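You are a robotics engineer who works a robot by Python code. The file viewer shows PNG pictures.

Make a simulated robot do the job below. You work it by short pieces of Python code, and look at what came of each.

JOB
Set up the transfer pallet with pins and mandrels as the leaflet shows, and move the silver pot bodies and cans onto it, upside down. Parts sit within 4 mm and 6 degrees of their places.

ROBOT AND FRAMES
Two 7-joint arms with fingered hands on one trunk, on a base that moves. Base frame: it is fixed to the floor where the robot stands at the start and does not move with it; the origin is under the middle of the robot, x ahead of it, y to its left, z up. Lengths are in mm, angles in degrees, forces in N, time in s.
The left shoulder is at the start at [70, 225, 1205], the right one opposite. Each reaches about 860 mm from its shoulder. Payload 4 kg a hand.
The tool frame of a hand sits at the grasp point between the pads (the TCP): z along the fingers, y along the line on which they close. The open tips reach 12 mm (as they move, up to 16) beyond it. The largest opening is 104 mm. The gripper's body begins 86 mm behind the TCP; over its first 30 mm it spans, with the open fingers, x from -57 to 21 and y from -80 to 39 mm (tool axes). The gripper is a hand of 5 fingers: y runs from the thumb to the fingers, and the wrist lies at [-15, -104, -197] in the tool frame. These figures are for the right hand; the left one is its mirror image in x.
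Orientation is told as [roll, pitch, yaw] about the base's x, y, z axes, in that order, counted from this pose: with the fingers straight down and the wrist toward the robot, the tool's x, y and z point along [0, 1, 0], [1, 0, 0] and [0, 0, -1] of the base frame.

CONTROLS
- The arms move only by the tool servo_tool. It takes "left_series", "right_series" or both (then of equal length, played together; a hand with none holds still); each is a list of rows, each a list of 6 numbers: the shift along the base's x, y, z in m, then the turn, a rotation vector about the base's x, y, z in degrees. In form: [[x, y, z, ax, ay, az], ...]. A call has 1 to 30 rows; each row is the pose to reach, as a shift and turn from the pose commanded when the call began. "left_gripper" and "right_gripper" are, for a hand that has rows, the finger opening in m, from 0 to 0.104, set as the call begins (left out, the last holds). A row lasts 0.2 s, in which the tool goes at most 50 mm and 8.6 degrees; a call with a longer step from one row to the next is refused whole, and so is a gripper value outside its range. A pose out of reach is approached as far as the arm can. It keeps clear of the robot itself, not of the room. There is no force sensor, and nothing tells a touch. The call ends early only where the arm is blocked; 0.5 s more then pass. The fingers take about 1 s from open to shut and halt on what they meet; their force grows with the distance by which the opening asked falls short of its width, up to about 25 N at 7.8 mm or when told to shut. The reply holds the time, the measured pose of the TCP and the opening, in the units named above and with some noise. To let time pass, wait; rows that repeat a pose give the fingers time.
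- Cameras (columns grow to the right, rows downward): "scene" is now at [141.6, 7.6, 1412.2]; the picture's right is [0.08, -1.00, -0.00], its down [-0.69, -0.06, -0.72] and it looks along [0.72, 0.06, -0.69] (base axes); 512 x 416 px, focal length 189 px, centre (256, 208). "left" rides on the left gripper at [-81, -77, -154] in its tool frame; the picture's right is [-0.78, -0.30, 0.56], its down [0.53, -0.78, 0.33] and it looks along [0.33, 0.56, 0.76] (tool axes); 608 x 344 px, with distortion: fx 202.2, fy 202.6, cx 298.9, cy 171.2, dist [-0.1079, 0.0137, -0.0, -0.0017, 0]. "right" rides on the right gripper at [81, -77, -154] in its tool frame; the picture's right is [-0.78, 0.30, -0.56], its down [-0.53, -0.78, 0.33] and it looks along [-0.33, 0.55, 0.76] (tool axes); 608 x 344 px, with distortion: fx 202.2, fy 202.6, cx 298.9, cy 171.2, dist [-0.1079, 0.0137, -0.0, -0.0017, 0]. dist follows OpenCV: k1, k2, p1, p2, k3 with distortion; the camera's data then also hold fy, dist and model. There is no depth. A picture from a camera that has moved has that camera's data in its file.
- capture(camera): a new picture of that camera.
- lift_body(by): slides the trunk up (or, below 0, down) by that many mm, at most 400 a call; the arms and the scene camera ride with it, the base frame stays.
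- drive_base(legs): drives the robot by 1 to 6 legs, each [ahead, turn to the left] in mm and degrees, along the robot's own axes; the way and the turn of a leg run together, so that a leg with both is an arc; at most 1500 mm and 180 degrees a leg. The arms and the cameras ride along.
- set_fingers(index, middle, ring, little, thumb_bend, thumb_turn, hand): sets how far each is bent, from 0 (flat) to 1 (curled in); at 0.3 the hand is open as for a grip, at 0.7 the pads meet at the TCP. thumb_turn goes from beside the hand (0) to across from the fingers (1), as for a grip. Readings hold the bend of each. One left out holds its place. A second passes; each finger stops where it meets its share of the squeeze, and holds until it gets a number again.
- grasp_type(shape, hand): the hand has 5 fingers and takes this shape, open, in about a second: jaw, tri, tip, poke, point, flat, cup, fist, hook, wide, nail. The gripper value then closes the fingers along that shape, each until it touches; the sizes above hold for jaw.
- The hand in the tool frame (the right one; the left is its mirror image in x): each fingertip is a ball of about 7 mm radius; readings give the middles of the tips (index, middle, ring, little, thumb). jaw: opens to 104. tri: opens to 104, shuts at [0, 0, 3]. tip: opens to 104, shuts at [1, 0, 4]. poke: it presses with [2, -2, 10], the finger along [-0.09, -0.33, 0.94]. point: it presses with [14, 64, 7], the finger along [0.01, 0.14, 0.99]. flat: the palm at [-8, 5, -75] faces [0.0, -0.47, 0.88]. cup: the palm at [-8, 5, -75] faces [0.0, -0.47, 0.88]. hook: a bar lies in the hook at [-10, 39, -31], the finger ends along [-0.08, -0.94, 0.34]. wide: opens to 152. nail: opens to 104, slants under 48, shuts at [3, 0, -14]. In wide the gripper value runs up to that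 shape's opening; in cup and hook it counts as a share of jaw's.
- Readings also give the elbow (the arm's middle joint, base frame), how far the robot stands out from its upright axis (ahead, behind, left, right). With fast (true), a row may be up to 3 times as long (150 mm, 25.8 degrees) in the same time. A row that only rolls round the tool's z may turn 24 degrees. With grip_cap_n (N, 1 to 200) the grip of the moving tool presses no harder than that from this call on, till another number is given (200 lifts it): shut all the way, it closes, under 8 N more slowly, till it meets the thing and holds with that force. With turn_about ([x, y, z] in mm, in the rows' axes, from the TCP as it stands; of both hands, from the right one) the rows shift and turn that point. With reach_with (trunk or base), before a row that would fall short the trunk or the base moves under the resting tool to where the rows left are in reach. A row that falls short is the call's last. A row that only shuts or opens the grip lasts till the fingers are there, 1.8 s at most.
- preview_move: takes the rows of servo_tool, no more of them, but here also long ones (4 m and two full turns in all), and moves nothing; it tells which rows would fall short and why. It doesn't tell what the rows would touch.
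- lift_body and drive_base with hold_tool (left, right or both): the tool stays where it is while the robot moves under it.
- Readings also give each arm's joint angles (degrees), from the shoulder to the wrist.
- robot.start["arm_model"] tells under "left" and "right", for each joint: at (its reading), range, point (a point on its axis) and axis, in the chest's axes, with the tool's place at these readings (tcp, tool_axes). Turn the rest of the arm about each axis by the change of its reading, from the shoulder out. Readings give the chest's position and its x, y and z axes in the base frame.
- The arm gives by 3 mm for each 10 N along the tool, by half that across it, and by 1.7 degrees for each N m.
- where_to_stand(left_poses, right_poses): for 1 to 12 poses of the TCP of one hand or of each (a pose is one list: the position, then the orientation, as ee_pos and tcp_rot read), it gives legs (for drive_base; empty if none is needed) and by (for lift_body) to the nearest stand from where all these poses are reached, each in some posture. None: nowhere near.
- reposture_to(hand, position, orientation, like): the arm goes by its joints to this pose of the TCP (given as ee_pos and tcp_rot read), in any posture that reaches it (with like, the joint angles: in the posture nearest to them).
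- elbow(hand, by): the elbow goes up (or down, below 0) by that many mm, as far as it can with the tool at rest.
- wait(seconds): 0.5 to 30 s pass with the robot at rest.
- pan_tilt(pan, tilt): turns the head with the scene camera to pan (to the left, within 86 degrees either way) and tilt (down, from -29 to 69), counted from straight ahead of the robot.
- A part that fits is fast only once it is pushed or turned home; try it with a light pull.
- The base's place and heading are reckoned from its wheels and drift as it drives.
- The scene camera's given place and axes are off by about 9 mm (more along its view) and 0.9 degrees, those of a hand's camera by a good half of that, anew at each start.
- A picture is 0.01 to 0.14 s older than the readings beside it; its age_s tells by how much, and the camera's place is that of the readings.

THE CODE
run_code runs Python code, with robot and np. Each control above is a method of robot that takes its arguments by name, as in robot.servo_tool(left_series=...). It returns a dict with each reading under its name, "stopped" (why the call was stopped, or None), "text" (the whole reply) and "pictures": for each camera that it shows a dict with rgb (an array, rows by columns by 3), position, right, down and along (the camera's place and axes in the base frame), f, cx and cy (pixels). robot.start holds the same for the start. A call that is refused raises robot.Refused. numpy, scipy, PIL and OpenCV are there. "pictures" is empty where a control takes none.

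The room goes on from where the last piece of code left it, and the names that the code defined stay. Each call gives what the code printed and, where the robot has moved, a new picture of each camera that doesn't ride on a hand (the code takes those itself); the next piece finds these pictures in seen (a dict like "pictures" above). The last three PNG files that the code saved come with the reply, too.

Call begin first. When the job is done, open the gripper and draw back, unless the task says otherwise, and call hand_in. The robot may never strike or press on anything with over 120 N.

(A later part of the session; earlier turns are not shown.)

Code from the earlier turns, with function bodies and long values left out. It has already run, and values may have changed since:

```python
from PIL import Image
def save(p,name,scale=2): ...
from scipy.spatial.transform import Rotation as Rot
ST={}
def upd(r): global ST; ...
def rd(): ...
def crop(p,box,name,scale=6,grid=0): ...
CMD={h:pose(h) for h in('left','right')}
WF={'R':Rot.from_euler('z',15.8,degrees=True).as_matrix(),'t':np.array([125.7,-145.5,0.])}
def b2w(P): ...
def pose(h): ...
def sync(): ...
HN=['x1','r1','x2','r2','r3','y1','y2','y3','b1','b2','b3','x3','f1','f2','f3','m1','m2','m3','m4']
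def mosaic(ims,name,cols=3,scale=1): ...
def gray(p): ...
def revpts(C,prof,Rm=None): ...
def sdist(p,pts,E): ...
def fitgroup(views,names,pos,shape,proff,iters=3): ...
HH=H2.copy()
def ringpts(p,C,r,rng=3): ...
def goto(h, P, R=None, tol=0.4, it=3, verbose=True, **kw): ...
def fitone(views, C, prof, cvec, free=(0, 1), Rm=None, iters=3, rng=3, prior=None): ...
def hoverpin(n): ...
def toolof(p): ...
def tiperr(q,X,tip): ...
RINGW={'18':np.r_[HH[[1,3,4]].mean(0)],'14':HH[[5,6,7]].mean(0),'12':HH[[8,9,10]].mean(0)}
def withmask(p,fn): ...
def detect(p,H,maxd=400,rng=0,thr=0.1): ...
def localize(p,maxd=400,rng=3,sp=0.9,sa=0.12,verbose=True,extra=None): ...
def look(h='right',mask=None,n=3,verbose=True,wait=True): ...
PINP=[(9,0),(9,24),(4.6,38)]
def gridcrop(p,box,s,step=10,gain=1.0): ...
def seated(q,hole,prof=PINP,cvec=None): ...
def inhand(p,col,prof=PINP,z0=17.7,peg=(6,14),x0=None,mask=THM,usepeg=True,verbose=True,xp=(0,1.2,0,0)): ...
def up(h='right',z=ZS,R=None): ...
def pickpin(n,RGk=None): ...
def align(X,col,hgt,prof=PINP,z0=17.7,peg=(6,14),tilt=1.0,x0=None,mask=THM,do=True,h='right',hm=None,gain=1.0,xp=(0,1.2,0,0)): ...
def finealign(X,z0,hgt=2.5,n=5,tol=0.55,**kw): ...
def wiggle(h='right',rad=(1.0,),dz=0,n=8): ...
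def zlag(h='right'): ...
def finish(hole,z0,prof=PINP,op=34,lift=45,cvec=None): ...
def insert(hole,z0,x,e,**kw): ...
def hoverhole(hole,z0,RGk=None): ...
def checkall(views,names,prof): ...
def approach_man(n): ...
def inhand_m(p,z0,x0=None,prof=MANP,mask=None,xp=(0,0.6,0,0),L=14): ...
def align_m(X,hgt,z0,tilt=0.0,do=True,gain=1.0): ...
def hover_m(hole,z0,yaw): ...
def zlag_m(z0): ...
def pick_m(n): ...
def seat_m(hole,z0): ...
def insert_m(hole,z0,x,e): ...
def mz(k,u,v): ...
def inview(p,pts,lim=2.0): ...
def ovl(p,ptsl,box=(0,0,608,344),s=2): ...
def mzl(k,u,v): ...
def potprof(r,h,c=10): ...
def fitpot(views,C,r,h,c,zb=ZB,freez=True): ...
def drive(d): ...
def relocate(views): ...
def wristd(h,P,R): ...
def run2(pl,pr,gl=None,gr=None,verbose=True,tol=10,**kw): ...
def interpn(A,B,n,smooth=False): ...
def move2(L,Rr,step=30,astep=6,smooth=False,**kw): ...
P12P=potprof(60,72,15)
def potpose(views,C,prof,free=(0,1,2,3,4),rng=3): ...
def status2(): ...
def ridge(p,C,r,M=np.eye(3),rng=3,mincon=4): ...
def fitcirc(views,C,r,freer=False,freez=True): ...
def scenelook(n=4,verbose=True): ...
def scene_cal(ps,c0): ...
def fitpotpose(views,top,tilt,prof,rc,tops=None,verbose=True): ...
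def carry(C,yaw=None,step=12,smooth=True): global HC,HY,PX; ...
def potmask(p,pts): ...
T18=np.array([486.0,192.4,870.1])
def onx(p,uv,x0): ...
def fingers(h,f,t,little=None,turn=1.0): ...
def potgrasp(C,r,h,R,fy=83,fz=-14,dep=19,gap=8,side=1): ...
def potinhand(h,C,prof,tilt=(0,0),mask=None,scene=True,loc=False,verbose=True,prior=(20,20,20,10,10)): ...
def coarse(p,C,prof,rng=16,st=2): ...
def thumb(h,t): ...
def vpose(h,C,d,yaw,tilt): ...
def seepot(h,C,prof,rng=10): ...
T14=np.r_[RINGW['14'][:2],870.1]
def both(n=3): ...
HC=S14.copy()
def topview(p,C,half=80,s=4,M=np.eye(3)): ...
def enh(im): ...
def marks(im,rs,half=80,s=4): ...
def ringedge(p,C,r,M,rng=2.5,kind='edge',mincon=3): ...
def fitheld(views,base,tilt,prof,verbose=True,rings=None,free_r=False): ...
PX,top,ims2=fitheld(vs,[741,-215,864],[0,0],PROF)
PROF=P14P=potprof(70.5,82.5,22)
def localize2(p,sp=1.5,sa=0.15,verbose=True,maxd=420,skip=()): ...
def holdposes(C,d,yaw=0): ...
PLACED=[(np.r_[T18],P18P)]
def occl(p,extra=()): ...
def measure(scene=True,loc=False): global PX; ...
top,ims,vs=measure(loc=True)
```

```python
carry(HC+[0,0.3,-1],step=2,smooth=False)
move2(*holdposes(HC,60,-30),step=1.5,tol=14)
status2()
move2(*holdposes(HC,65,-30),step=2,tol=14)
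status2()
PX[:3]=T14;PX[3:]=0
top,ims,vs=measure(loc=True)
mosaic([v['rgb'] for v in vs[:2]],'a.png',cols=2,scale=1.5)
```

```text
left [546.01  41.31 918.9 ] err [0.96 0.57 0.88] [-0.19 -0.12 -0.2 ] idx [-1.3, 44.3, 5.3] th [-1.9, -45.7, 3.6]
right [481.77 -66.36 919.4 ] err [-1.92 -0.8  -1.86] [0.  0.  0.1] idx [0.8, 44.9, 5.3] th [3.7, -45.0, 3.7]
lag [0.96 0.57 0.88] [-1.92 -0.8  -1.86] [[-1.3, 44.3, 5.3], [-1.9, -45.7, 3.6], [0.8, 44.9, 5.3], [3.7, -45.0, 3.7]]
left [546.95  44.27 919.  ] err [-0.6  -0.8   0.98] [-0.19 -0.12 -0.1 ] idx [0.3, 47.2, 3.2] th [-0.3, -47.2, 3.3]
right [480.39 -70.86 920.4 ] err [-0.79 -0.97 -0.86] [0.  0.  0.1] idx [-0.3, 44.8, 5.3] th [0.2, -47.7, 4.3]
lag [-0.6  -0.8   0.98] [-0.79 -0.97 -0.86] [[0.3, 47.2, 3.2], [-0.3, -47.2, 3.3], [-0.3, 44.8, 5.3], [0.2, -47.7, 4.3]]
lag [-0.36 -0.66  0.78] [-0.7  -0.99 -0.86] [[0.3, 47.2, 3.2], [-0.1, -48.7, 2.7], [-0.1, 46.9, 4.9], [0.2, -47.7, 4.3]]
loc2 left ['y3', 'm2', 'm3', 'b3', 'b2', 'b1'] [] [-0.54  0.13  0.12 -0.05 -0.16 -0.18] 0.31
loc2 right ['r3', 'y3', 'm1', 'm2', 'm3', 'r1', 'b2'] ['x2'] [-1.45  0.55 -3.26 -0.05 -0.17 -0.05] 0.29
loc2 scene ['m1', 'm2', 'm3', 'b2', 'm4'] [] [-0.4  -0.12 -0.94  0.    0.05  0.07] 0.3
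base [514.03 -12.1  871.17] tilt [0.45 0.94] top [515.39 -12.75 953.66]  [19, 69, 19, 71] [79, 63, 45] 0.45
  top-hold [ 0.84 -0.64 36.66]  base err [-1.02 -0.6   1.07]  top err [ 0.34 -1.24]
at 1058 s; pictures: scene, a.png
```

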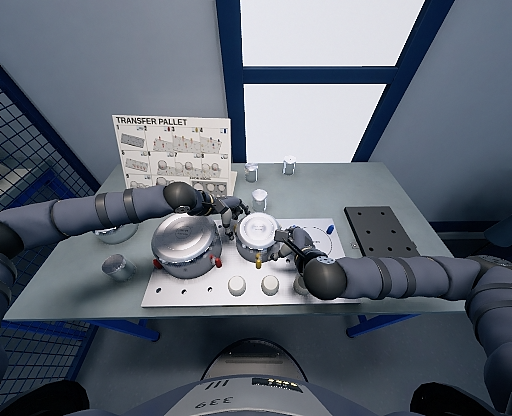

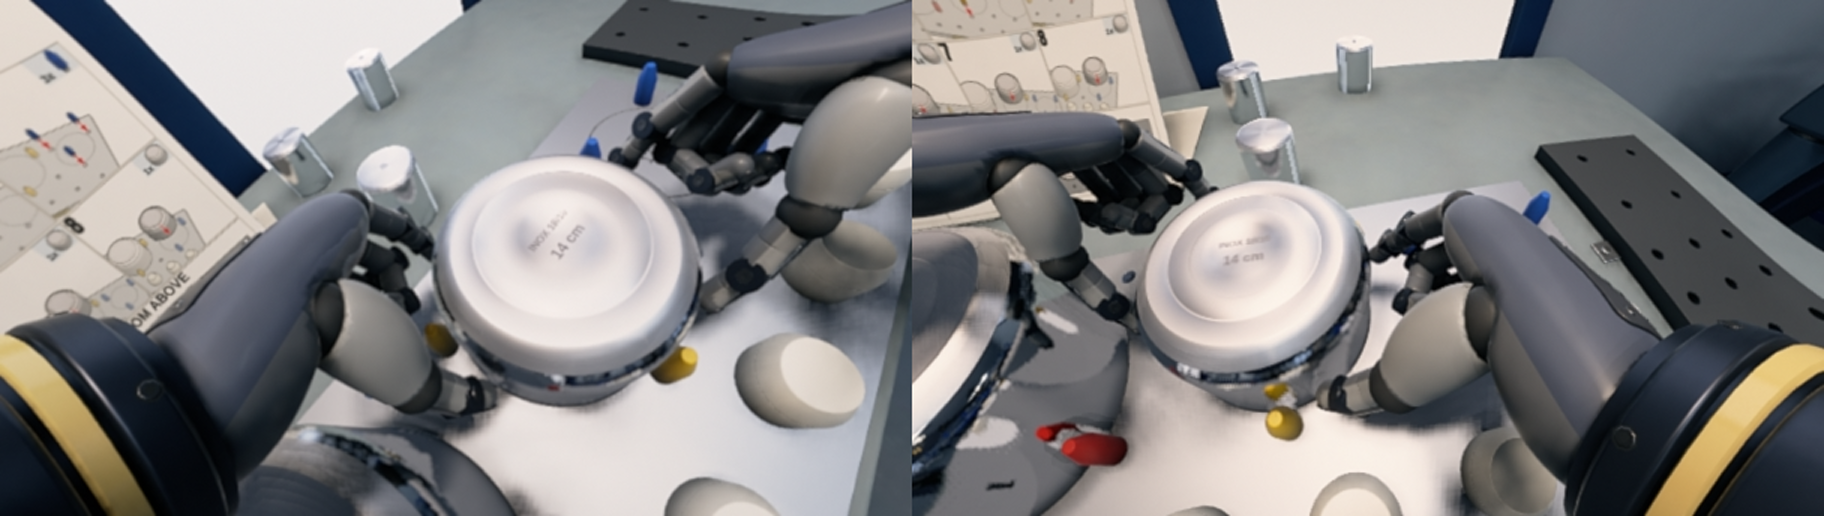

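```python
move2(*holdposes(HC+[0,0,25],67,-30),step=5)
move2(*holdposes([520,-11,1015],70,-28),step=12)
PLACED.append((np.array(T14),P14P))
top,ims,vs=measure(loc=True)
mosaic([v['rgb'] for v in vs[:2]],'a.png',cols=2,scale=1.5)
Image.fromarray(np.hstack(ims)).save('b.png')
```

```text
left [550.37  45.69 943.5 ] err [ 1.81 -1.11  0.48] [-0.27 -0.07  0.1 ] idx [0.3, 47.2, 3.2] th [-0.1, -48.7, 2.7]
right [480.27 -72.38 944.3 ] err [ 0.09 -0.76 -1.96] [-0.05 -0.09  0.1 ] idx [-0.1, 46.9, 4.9] th [0.2, -47.7, 4.3]
t: 1061.2
left_ee_pos: [644.2, 54.0, 985.2]
left_tcp_rot: [-20.2, 0.0, -13.2]
left_finger_gap: 79.6
left_shape: tip
left_bend: [0.39, 0.93, 0.95, 0.96, 0.38, 0.99]
left_fingertips: [[0.3, 47.2, 3.2], [8.7, -4.5, -47.4], [24.8, -7.1, -56.3], [36.4, -8.7, -61.6], [-0.1, -48.7, 2.7]]
left_joint angles: [77.6, 47.0, -84.8, 115.1, 68.5, -50.1, 50.0]
left_elbow: [355.2, 389.7, 1167.2]
right_ee_pos: [612.2, -84.1, 979.6]
right_tcp_rot: [35.0, 0.0, -13.7]
right_finger_gap: 84.9
right_shape: tip
right_bend: [0.39, 0.93, 0.95, 0.96, 0.37, 0.99]
right_fingertips: [[-0.1, 46.9, 4.9], [-8.9, -2.7, -47.0], [-24.6, -7.2, -55.8], [-36.1, -8.1, -61.5], [0.2, -47.7, 4.3]]
right_joint angles: [56.9, 43.3, -80.1, 143.7, 15.5, -95.7, 129.9]
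right_elbow: [577.3, -474.1, 1081.4]
right hand out of reach, approached as far as the arm can: row 4 (row 4: joint 4 at its end (1 is at the shoulder); short by 9.0 mm and 0.0 degrees)
left joints allow a turn about the tool's z of: [190.0, -140.0]
right joints allow a turn about the tool's z of: [50.0, 0.0]
trunk travel left (down, up): [-711.0, 229.0]
robot x, y, heading: [181.8, -129.1, 15.8]
stands out: [557.0, 270.0, 519.0, 505.0]
chest position: [184.5, -129.3, 1217.1]
chest axes: [[0.9623, 0.2718, -0.0002], [-0.2718, 0.9623, 0.0], [0.0002, 0.0001, 1.0]]
head pan, tilt: [-0.1, 50.0] {'left': array([ -0.51,  -1.73, -30.82]), 'right': array([ -1.89,   0.14, -39.66])}
Traceback (most recent call last):
  File "code116", line 2, in <module>
    move2(*holdposes([520,-11,1015],70,-28),step=12)
    ~~~~~^^^^^^^^^^^^^^^^^^^^^^^^^^^^^^^^^^^^^^^^^^^
  File "code66", line 25, in move2
    return run2(interpn(CMD['left'],L,n,smooth),interpn(CMD['right'],Rr,n,smooth),**kw)
  File "code66", line 14, in run2
    print(r['text'],es);raise RuntimeError('short')
                        ^^^^^^^^^^^^^^^^^^^^^^^^^^^
RuntimeError: short
at 1061 s; pictures: scene
```

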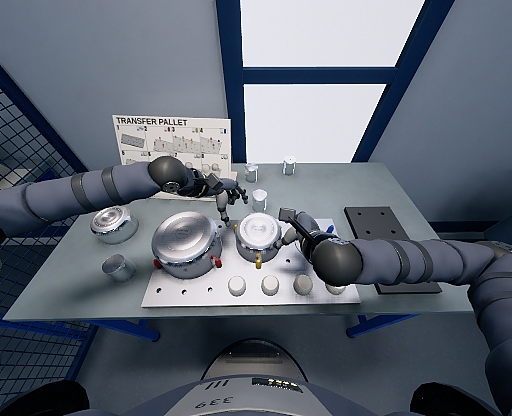

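```python
sync()
robot.lift_body(by=70);rd();sync()
print(pose('left')[0],pose('right')[0],ST['chest position'] if 'chest position' in ST else list(ST))
PLACED.append((np.array(T14),P14P))
top,ims,vs=measure(loc=True)
mosaic([v['rgb'] for v in vs[:2]],'a.png',cols=2,scale=1.5)
Image.fromarray(np.hstack(ims)).save('b.png')
```

```text
[ 553.08   48.67 1054.  ] [ 483.93  -73.42 1048.1 ] [185.0, -128.9, 1286.2]
lag [0. 0. 0.] [0. 0. 0.] [[0.3, 47.2, 3.2], [-0.1, -48.7, 2.7], [-0.1, 46.9, 4.9], [0.2, -47.7, 4.3]]
loc2 left ['r3', 'y3', 'm1', 'm2', 'm3', 'b1'] ['x3'] [ 0.18 -0.96 -0.96 -0.07 -0.11 -0.09] 0.37
loc2 right ['r3', 'm1', 'm2', 'm3'] [] [ 0.43  0.15 -2.23 -0.07 -0.02 -0.05] 0.3
loc2 scene ['m1', 'm2', 'm3', 'm4'] [] [-0.74  0.15  0.38 -0.02  0.07  0.08] 0.21
base [514.09 -12.38 868.88] tilt [0.46 1.36] top [516.05 -13.04 951.35]  [0, 20, 0, 35] [10, 14, 50] 0.24
  top-hold [ 1.5  -0.93 34.35]  base err [-0.95 -0.87 -1.22]  top err [ 1.   -1.53]
at 1065 s; pictures: scene, a.png, b.png
```

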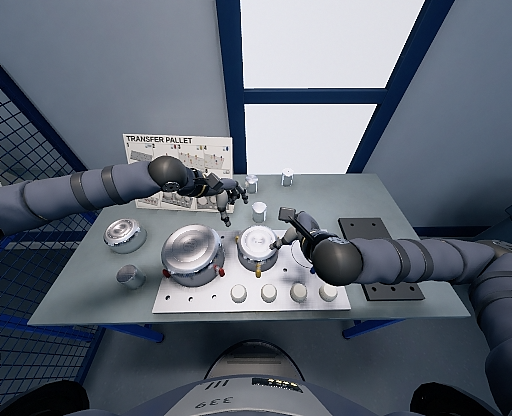

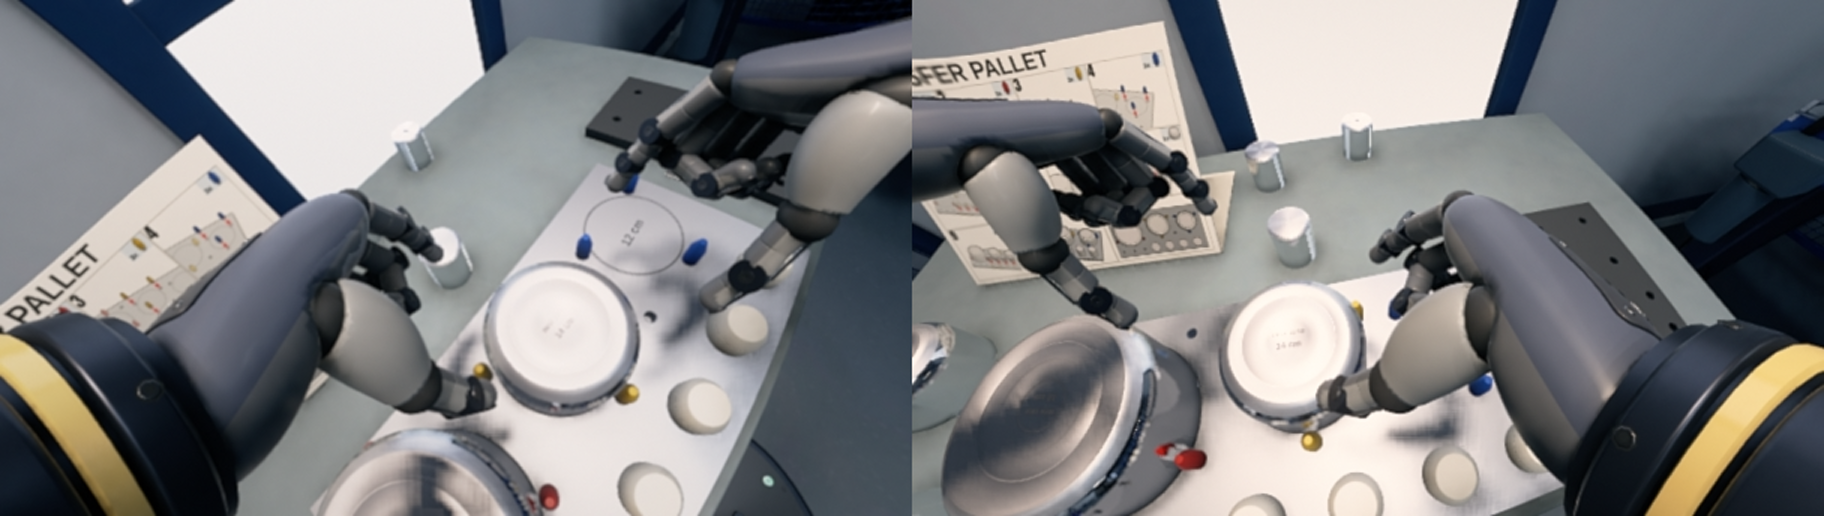

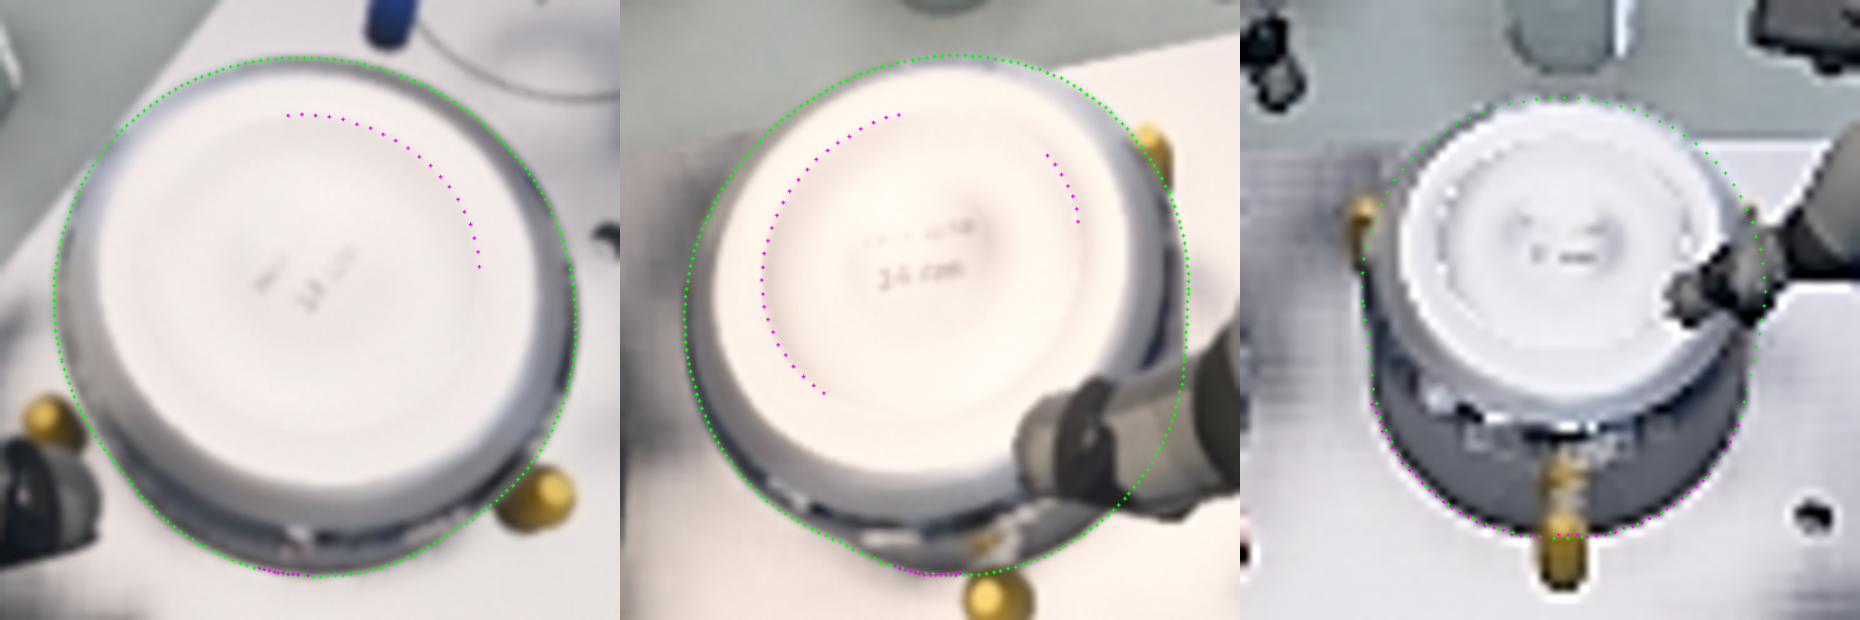

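```python
import linecache
print(b2w(ST['chest position']),ST['robot x, y, heading'],WF)
for n in ['b1','b2','b3']:
    X=HH[HN.index(n)];d=X[:2]-RINGW['12'][:2];print(n,X,np.linalg.norm(d),np.degrees(np.arctan2(d[1],d[0])))
print(PINP,T18,RINGW)
def wd_at(h,P,R,head,zc,xy=None):
    s=1 if h=='left' else -1
    c=np.r_[b2w(ST['chest position'])[:2] if xy is None else xy,zc];A=Rot.from_euler('z',head,degrees=True).as_matrix()
    return round(float(np.linalg.norm(P+R@np.array([15*s,-104,-197])-(c+A@np.array([70,225*s,0])))))
for head in(30,38,45):
  for zc in (1180,1216,1286):
    for yaw in(15,25):
        L,Rr=holdposes([575,473,892],50,yaw);print(head,zc,yaw,wd_at('left',*L,head,zc),wd_at('right',*Rr,head,zc))
for head in(-10,-20):
  for zc in (1216,1286):
    for z in(912,1047):
        L,Rr=holdposes([518,-191,z],50,-30);print(head,zc,z,wd_at('left',*L,head,zc),wd_at('right',*Rr,head,zc))
```

```text
[  61.18   -0.97 1286.2 ] [181.8, -129.1, 15.8] {'R': array([[ 0.96, -0.27,  0.  ],
       [ 0.27,  0.96,  0.  ],
       [ 0.  ,  0.  ,  1.  ]]), 't': array([ 125.87, -144.62,    0.  ])}
b1 [ 553.   -128.79  870.1 ] 71.22470017527765 61.16196994857706
b2 [ 555.56 -252.13  870.1 ] 71.25703393587989 -58.80036864741201
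b3 [ 447.38 -192.62  870.1 ] 71.28142270574948 -178.841702881847
[(9, 0), (9, 24), (4.6, 38)] [486.  192.4 870.1] {'18': array([485.99, 192.21, 870.1 ]), '14': array([515.04, -11.51, 870.1 ]), '12': array([ 518.65, -191.18,  870.1 ])}
30 1180 15 562 538
30 1180 25 535 552
30 1216 15 570 547
30 1216 25 544 562
30 1286 15 592 573
30 1286 25 566 586
38 1180 15 593 506
38 1180 25 566 520
38 1216 15 600 516
38 1216 25 573 530
38 1286 15 620 543
38 1286 25 595 556
45 1180 15 620 478
45 1180 25 593 493
45 1216 15 627 489
45 1216 25 601 503
45 1286 15 647 517
45 1286 25 621 531
-10 1216 912 418 294
-10 1216 1047 400 255
-10 1286 912 444 335
-10 1286 1047 404 268
-20 1216 912 379 329
-20 1216 1047 359 295
-20 1286 912 407 366
-20 1286 1047 363 306
at 1065 s; pictures: none, as the robot has not moved
```

```python
HT=(22,35);DZ=1.8
move2(*holdposes([570,-5,1060],68,-5),step=20,astep=5,gl=68,gr=68)
move2(*holdposes([570,-5,1060],41,-5),step=6)
rd();status2()
p=scenelook(1);im0=crop(p,(150,120,400,300),None,4)
move2(*holdposes([570,-5,1060],64,-5),step=10,verbose=False)
def chestT():
    return b2w(ST['chest position']),WF['R'].T@np.array(ST['chest axes']).T
def ride(fn):
    # run a base/trunk move and carry the commanded poses along
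    rd();c0,A0=chestT();r=upd(fn());st=r['stopped'];rd();c1,A1=chestT()
    a=np.degrees(np.arctan2((A1@A0.T)[1,0],(A1@A0.T)[0,0]));Z=Rot.from_euler('z',a,degrees=True).as_matrix()
    for h in CMD: CMD[h]=(c1+Z@(CMD[h][0]-c0),Z@CMD[h][1])
    print(st,'chest',c1,'turned',round(a,2),'head',round(np.degrees(np.arctan2(A1[1,0],A1[0,0])),2));status2()
    return (lambda X:c1+Z@(np.array(X,float)-c0)),a
f,a=ride(lambda:robot.drive_base(legs=[[0,30]]))
print(f([570,-5,1060]))
mosaic([im0],'a.png',1)
```

```text
left [ 575.65   65.98 1062.9 ] err [-0.38  2.12  1.92] [0.31 0.07 0.1 ] idx [-0.6, 40.9, 4.1] th [-0.2, -42.7, 3.0]
right [ 564.27  -73.39 1064.6 ] err [0.35 1.06 0.34] [-0.1   0.01  0.3 ] idx [0.1, 41.1, 4.0] th [0.3, -41.1, 3.8]
left [ 574.3    38.09 1061.8 ] err [0.63 1.13 0.82] [ 0.31  0.07 -0.  ] idx [-0.6, 40.9, 4.1] th [-0.2, -42.7, 3.0]
right [ 565.46  -46.4  1063.3 ] err [-0.81  1.16 -0.96] [-0.09  0.11  0.3 ] idx [0.1, 41.1, 4.0] th [0.3, -41.1, 3.8]
lag [0.49 1.37 0.72] [-0.89  0.87 -0.86] [[-0.6, 40.9, 4.1], [-0.2, -42.7, 3.0], [0.1, 41.1, 4.0], [0.3, -41.1, 3.8]]
None chest [  61.42   -1.98 1286.1 ] turned 30.14 head 30.11
lag [-2.06  1.41 -0.28] [-0.65 -0.09 -1.06] [[-0.6, 40.9, 4.1], [-0.2, -42.7, 3.0], [0.1, 41.1, 4.0], [0.3, -41.1, 3.8]]
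[ 504.    250.78 1060.4 ]
at 1072 s; pictures: scene, a.png
```

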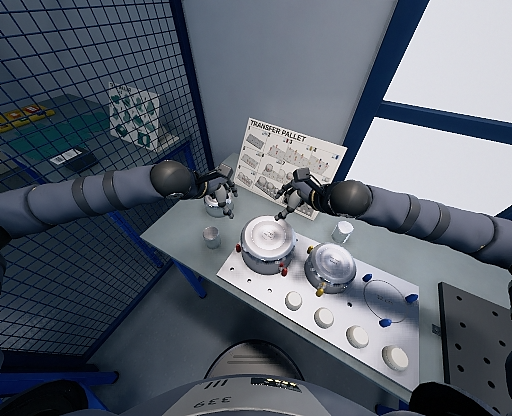

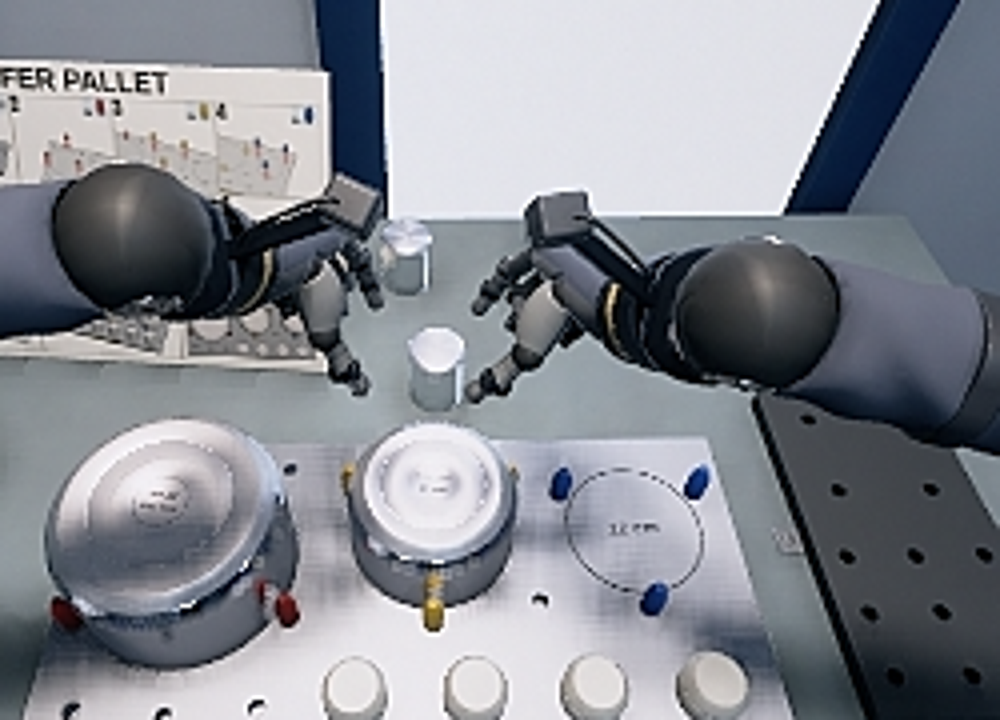

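```python
p=scenelook(3);p['mask']=occl(p);q,d=localize2(p,maxd=900,sp=3,sa=0.5)
C12=np.array([575.2,473.3,850])
move2(*holdposes([573,471,1075],66,25),step=25,astep=5)
f,a=ride(lambda:robot.lift_body(by=-70))
pl,pr=both();ps=scenelook(3)
mosaic([ovl(pl,[revpts(C12,P12P)],(0,0,608,344),1.5),ovl(pr,[revpts(C12,P12P)],(0,0,608,344),1.5)],'a.png',2)
```

```text
loc2 scene ['m1', 'm2', 'm3', 'b3', 'b2', 'm4', 'b1'] [] [-0.62 -0.53  0.08 -0.04  0.01 -0.02] 0.2
left [ 543.76  533.94 1076.2 ] err [-0.87  2.11  0.22] [ 0.22 -0.01  0.2 ] idx [-0.6, 40.9, 4.1] th [-0.2, -42.7, 3.0]
right [ 600.37  411.91 1081.2 ] err [-1.25  2.29  1.94] [-0.04  0.09  0.3 ] idx [0.1, 41.1, 4.0] th [0.3, -41.1, 3.8]
None chest [  61.12   -0.44 1216.6 ] turned -0.0 head 30.12
lag [-2.06  1.74  2.12] [0.25 3.66 2.94] [[-0.6, 40.9, 4.1], [-0.2, -42.7, 3.0], [0.1, 41.1, 4.0], [0.3, -41.1, 3.8]]
at 1077 s; pictures: scene, a.png
```

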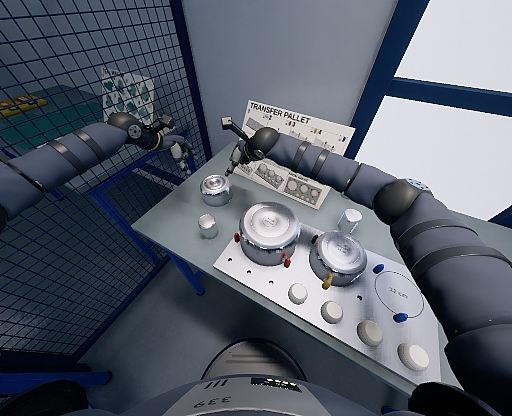

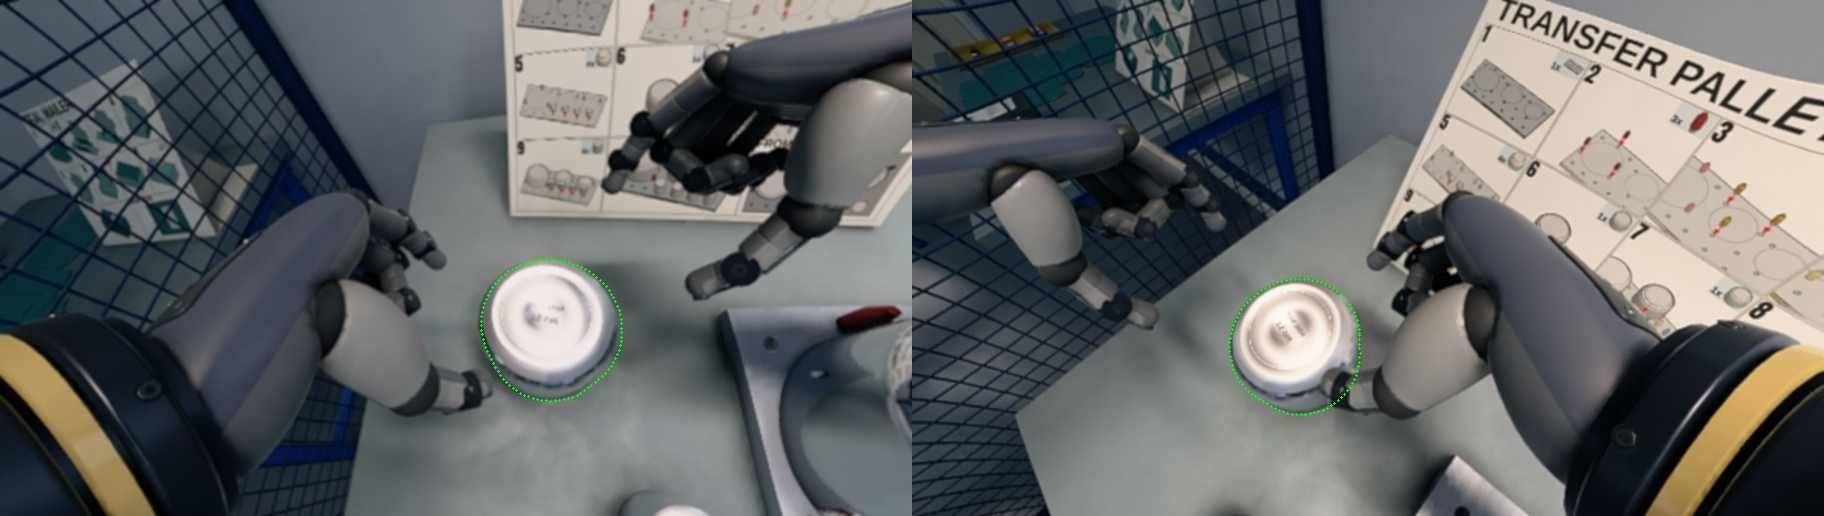

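```python
def poseavg(n=6):
    Ps={h:[] for h in CMD};Rs={h:[] for h in CMD}
    for i in range(n):
        rd()
        for h in CMD:P,R=pose(h);Ps[h].append(P);Rs[h].append(R)
    return {h:(np.mean(Ps[h],0),Rot.from_matrix(Rs[h]).mean().as_matrix()) for h in CMD}
def syncavg(n=6):
    CMD.update(poseavg(n))
def lagavg(n=4):
    A=poseavg(n);l={h:A[h][0]-CMD[h][0] for h in CMD};u=CMD['left'][0]-CMD['right'][0];u[2]=0;u/=np.linalg.norm(u)
    print('lag',l['left'],l['right'],'squeeze',round((l['left']-l['right'])@u,1));return (l['left']-l['right'])@u
syncavg()
move2(*holdposes([575,473,950],68,24),step=12,verbose=False);lagavg()
pl,pr=both();ps=scenelook(3)
x,ims=fitpot([pl,pr],C12,60.5,72,20,freez=False)
mosaic(ims+[enh(topview(p,[x[0],x[1],850+x[3]],half=70,s=4)) for p in(pl,pr)],'a.png',4)
mosaic([pl,pr],'b.png',2,1.5)
```

```text
lag [2.09 0.24 1.17] [-1.54 -0.01 -0.11] squeeze -1.2
[575.11 474.62  60.04  80.8   34.58 850.  ] [141, 142] 0.42
at 1084 s; pictures: scene, b.png
```

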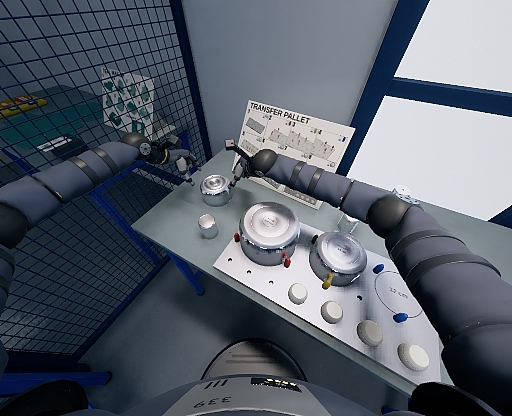

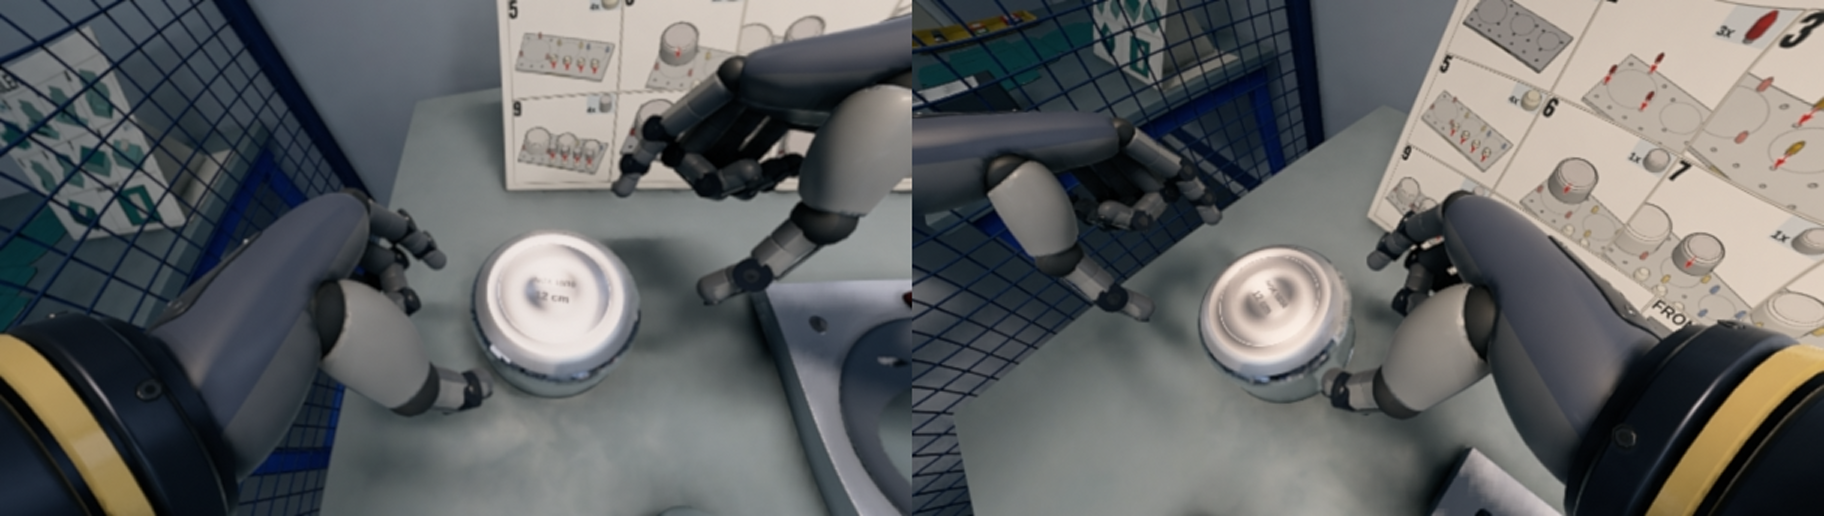

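```python
C12=np.array([575.1,474.6,850])
move2(*holdposes([575.1,474.6,890],66,24),step=8,verbose=False);lagavg()
pl0,pr0=both();ps0=scenelook(3)
x,ims=fitpot([pl0,pr0],C12,60.5,72,20,freez=False)
for hh in(70,73,76):
    r=fitheld([pl0,pr0],C12,[0,0],potprof(60.3,hh,20),rings=[(25.9,'ridge'),(36.6,'edge')],free_r=True)
mosaic([marks(enh(topview(p,[575.1,474.6,922],half=70,s=4)),(25.9,36.6,60),half=70) for p in(pl0,pr0)]+r[2],'a.png',4)
mosaic([pl0,pr0],'b.png',2,1.5)
```

```text
lag [0.97 0.32 0.24] [-0.21 -1.53  0.04] squeeze 1.2
[576.81 475.17  61.21  76.94  30.32 850.  ] [208, 185] 0.36
base [575.26 473.5  857.09] tilt [-0.07 -0.03] top [575.23 473.58 927.09] [24.99 35.5 ] [26, 39, 34, 63] [73, 99] 0.76
base [575.62 473.97 853.46] tilt [-0.09 -0.  ] top [575.62 474.09 926.46] [25.25 35.84] [27, 54, 34, 62] [86, 97] 0.73
base [576.09 474.5  849.73] tilt [-0.07 -0.01] top [576.08 474.59 925.73] [25.56 36.19] [27, 55, 35, 62] [94, 92] 0.76
at 1088 s; pictures: scene, b.png
```

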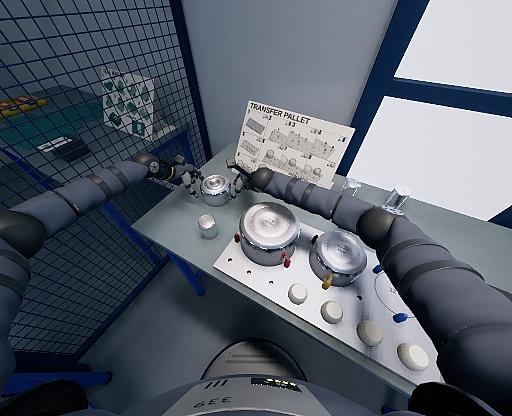

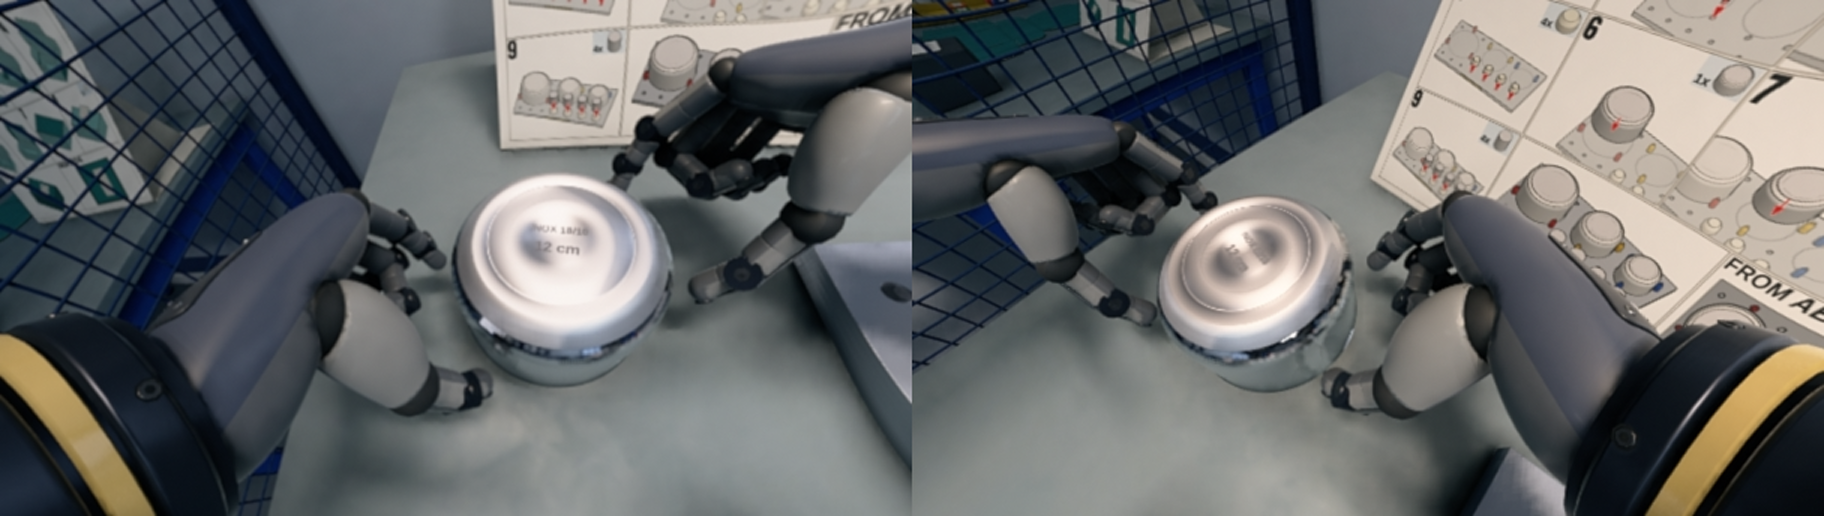

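```python
P12P=potprof(60.5,75.5,22);PROF=P12P;RNG=[(25.6,'ridge'),(36.2,'edge')];T12=np.array(RINGW['12']);TGT=T12
PX=np.array([576,474.6,850,0,0.]);top,ims,vs=measure();top0=top.copy()
HC=np.array([575.6,475,890.]);HY=24
move2(*holdposes(HC,56,HY),step=3,verbose=False);s0=lagavg()
for d in(52,49,46.5,44.5,43):
    move2(*holdposes(HC,d,HY),step=1.5,verbose=False,tol=14);HD=d;print(d,end=' ');s=lagavg(3)
    if s-s0>11:break
top,ims,vs=measure();mosaic(ims,'a.png',3)
```

```text
lag [0.98 0.34 0.22] [-0.18 -1.51  0.04] [[-0.6, 40.9, 4.1], [-0.2, -42.7, 3.0], [0.1, 41.1, 4.0], [0.3, -41.1, 3.8]]
base [576.35 474.09 850.19] tilt [-0.58 -0.35] top [575.88 474.85 925.69]  [26, 57, 34, 61] [89, 88, 37] 0.6
  top-hold [ 61.34 486.96   8.69]  base err [ 57.7  665.27 -19.9 ]  top err [ 57.23 666.03]
lag [ 0.21 -0.83  1.22] [-1.04 -1.25 -0.61] squeeze -0.1
52 lag [1.24 0.16 0.02] [-1.53 -0.59  0.78] squeeze -0.4
49 lag [-0.09  1.52  0.62] [ 0.71 -3.17  1.18] squeeze 4.6
46.5 lag [-1.35  1.48  1.45] [ 2.4  -5.02  0.28] squeeze 7.5
44.5 lag [-1.7   3.59  0.22] [ 2.12 -4.73  0.78] squeeze 9.2
43 lag [-1.63  5.18  0.99] [ 2.54 -4.94  0.71] squeeze 10.9
lag [-1.59  5.17  1.02] [ 2.62 -5.    0.54] [[1.2, 41.1, 3.4], [4.1, -39.5, 1.9], [-2.1, 39.8, 3.8], [-2.8, -41.3, 2.6]]
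base [576.28 473.95 847.53] tilt [-1.58  0.8 ] top [577.33 476.03 922.99]  [13, 52, 32, 48] [65, 40, 35] 0.48
  top-hold [ 1.73  1.03 32.99]  base err [ 57.63 665.14 -22.57]  top err [ 58.68 667.21]
at 1104 s; pictures: scene, a.png
```

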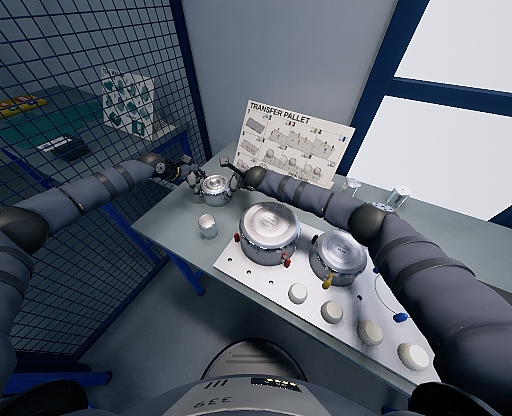

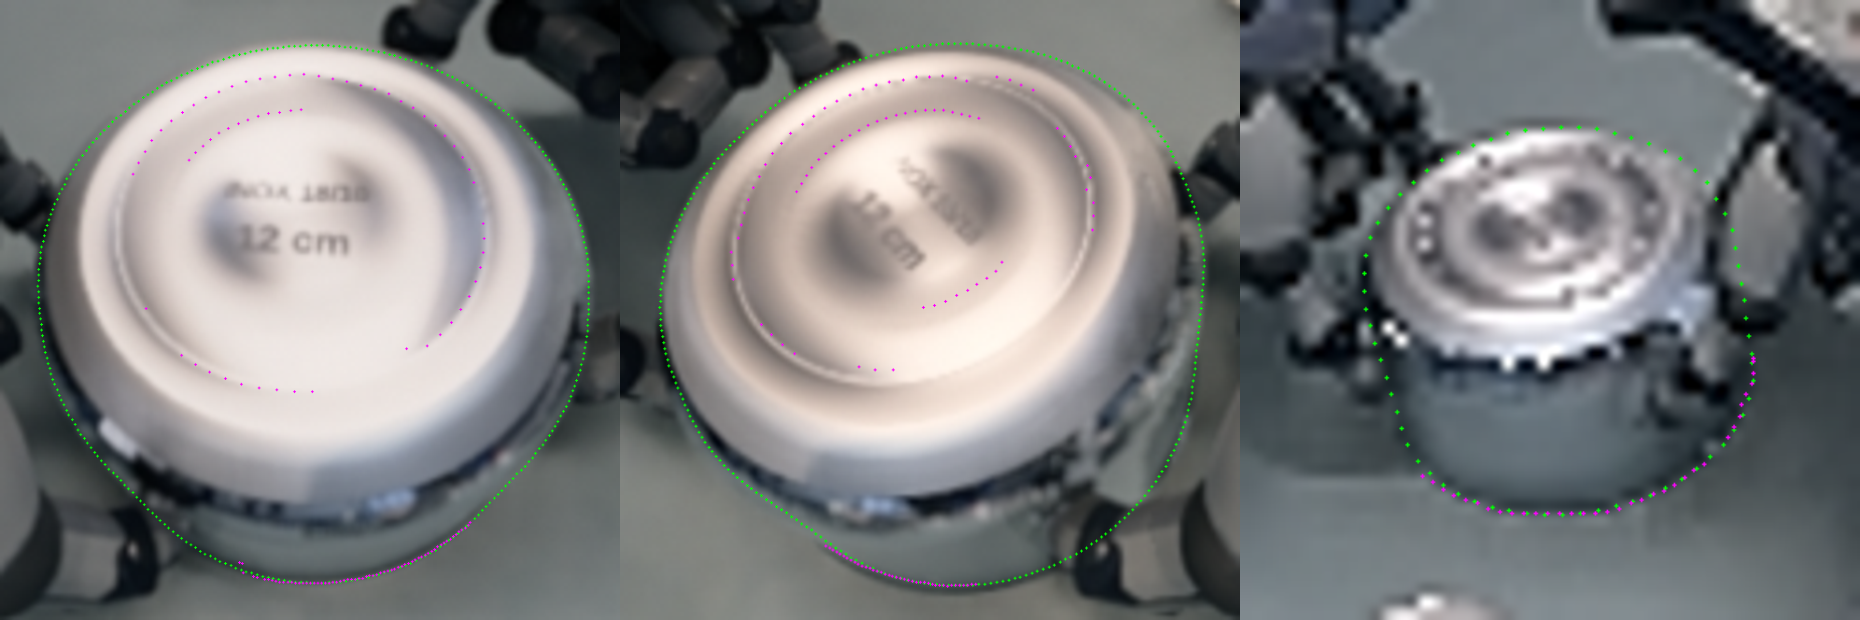

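```python
carry(HC+[0,0,10],step=2.5);PX[2]-=3;robot.wait(seconds=0.5);top,ims,vs=measure()
carry(HC+[0,0,8],step=2.5);robot.wait(seconds=2);top,ims,vs=measure();d0=top[2]-HC[2]
lagavg()
mosaic(ims,'a.png',3)
```

```text
lag [-1.06  4.5  -0.88] [ 1.66 -4.   -2.36] [[1.6, 41.4, 4.0], [5.1, -39.6, 1.6], [-2.4, 40.4, 4.1], [-3.1, -43.4, 3.4]]
base [574.36 473.84 855.1 ] tilt [-2.44  1.25] top [576.   477.06 930.51]  [12, 55, 33, 54] [64, 47, 35] 0.67
  top-hold [ 0.4   2.06 30.51]  base err [ 55.71 665.03 -15.  ]  top err [ 57.35 668.24]
lag [ 0.24  3.93 -2.58] [ 1.99 -5.03 -0.96] [[0.8, 41.1, 4.1], [5.1, -39.6, 1.6], [-1.9, 41.1, 4.0], [-2.9, -43.1, 3.1]]
base [575.77 474.34 861.85] tilt [-2.47  0.62] top [576.59 477.59 937.27]  [6, 51, 33, 53] [51, 29, 29] 0.66
  top-hold [ 0.99  2.59 29.27]  base err [ 57.12 665.52  -8.25]  top err [ 57.94 668.77]
lag [ 0.29  3.86 -2.61] [ 2.07 -4.95 -0.96] squeeze 8.8
at 1113 s; pictures: scene, a.png
```

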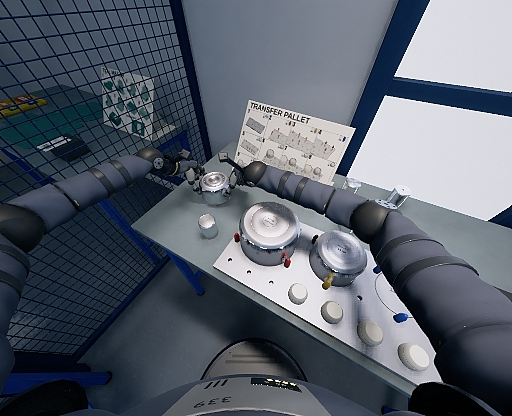

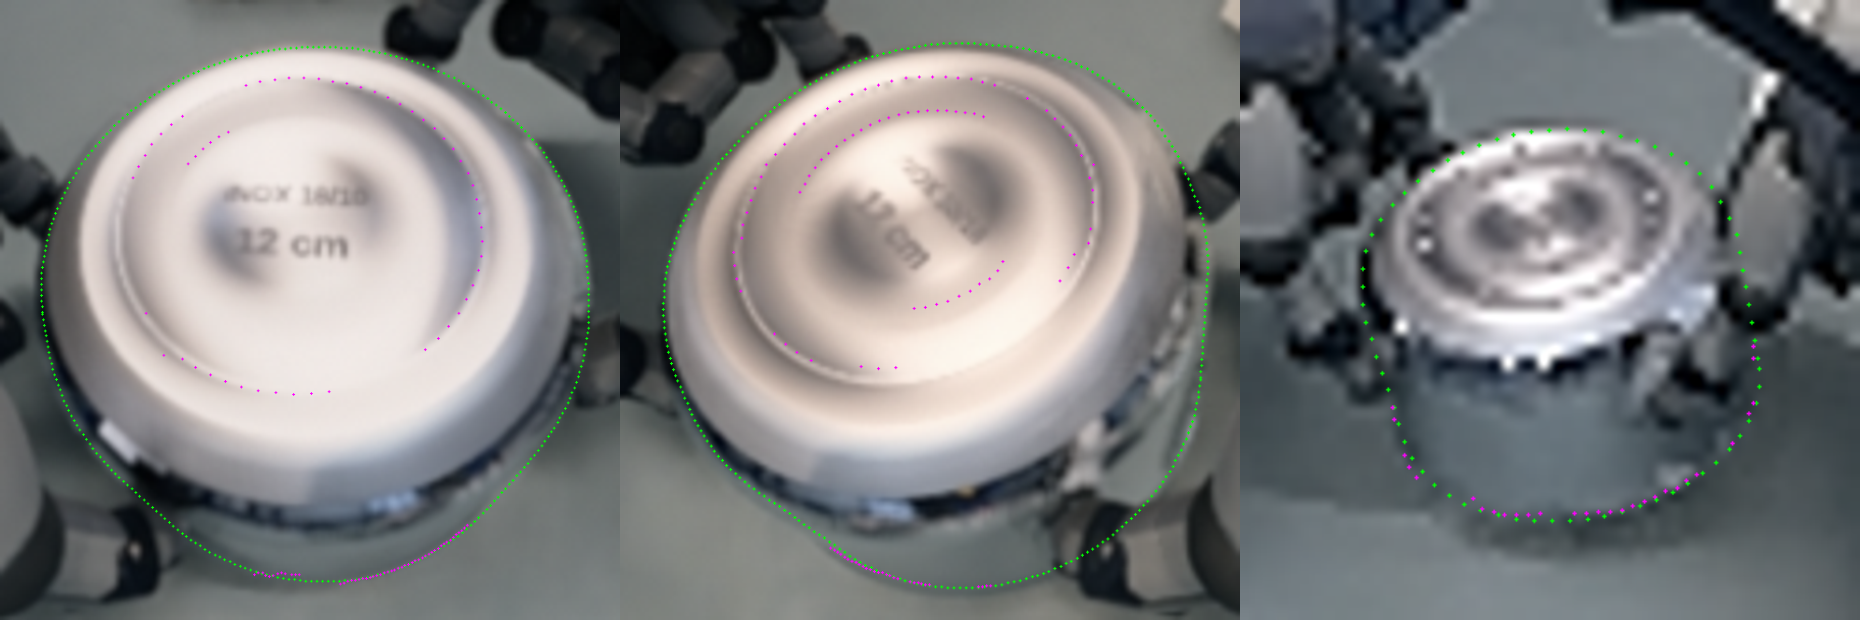

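```python
HD=41.5;move2(*holdposes(HC,HD,HY),step=1.5,verbose=False,tol=14);lagavg()
def rideheld(fn):
    global HC,HY,PX
    f,a=ride(fn);HC=f(HC);HY+=a;PX[:3]=f(PX[:3]);PX[3:]=(Rot.from_euler('z',a,degrees=True).apply([*PX[3:],0]))[:2]
    print('HC',HC,HY,[np.round(np.linalg.norm(CMD[h][0]-q[0]),2) for h,q in zip(('left','right'),holdposes(HC,HD,HY))])
carry(HC+[0,0,-5],step=2.5)
top,ims,vs=measure()
rideheld(lambda:robot.drive_base(legs=[[0,-1.5]]));lagavg();top,ims,vs=measure()
rideheld(lambda:robot.lift_body(by=8));lagavg();top,ims,vs=measure()
mosaic(ims,'a.png',3)
```

```text
lag [-0.46  4.99 -2.78] [ 3.23 -4.29 -1.16] squeeze 10.0
lag [-1.61  4.61 -1.08] [ 3.85 -4.57 -1.36] [[1.9, 42.1, 4.4], [5.1, -39.6, 1.6], [-1.9, 40.7, 4.0], [-3.0, -42.8, 3.4]]
base [572.18 477.75 858.09] tilt [1.47 2.93] top [576.04 475.81 933.46]  [17, 45, 23, 70] [51, 23, 34] 0.71
  top-hold [ 0.44  0.81 30.46]  base err [ 53.53 668.93 -12.01]  top err [ 57.39 666.99]
None chest [  61.08   -0.95 1217.5 ] turned -1.49 head 28.63
lag [-0.66  4.12 -0.68] [ 3.3  -4.22  0.54] [[1.9, 42.1, 4.4], [5.1, -39.6, 1.6], [-2.0, 40.7, 4.2], [-2.7, -42.7, 3.6]]
HC [587.78 461.49 903.  ] 22.51305347440083 [np.float64(0.0), np.float64(0.0)]
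lag [-0.53  3.95 -0.66] [ 3.22 -4.14  0.54] squeeze 8.9
lag [-0.5   3.97 -0.68] [ 3.33 -4.12  0.54] [[1.9, 42.1, 4.4], [5.1, -39.6, 1.6], [-1.3, 39.6, 3.8], [-3.1, -42.8, 3.2]]
base [585.67 462.22 858.57] tilt [0.02 1.24] top [587.31 462.19 934.05]  [14, 53, 31, 72] [58, 42, 31] 0.69
  top-hold [-0.46  0.71 31.05]  base err [ 67.02 653.4  -11.53]  top err [ 68.66 653.38]
None chest [  60.93   -0.38 1224.9 ] turned 0.0 head 28.62
lag [-1.43  4.34 -0.18] [ 3.4  -5.7   0.14] [[1.9, 42.1, 4.4], [5.1, -39.6, 1.6], [-2.0, 41.3, 5.1], [-4.1, -43.9, 3.6]]
HC [587.62 462.05 910.4 ] 22.513068804458495 [np.float64(0.0), np.float64(0.0)]
lag [-1.43  3.97 -0.23] [ 3.26 -5.63  0.12] squeeze 10.7
lag [-1.36  2.76 -0.78] [ 3.   -5.27 -0.76] [[1.0, 40.4, 4.4], [5.3, -40.9, 1.7], [-2.0, 40.7, 4.2], [-3.3, -42.9, 3.3]]
base [587.7  459.26 866.91] tilt [-2.22 -0.64] top [586.86 462.18 942.35]  [11, 44, 32, 68] [52, 23, 32] 0.67
  top-hold [-0.77  0.13 31.95]  base err [ 69.05 650.44  -3.19]  top err [ 68.21 653.36]
at 1127 s; pictures: scene, a.png
```

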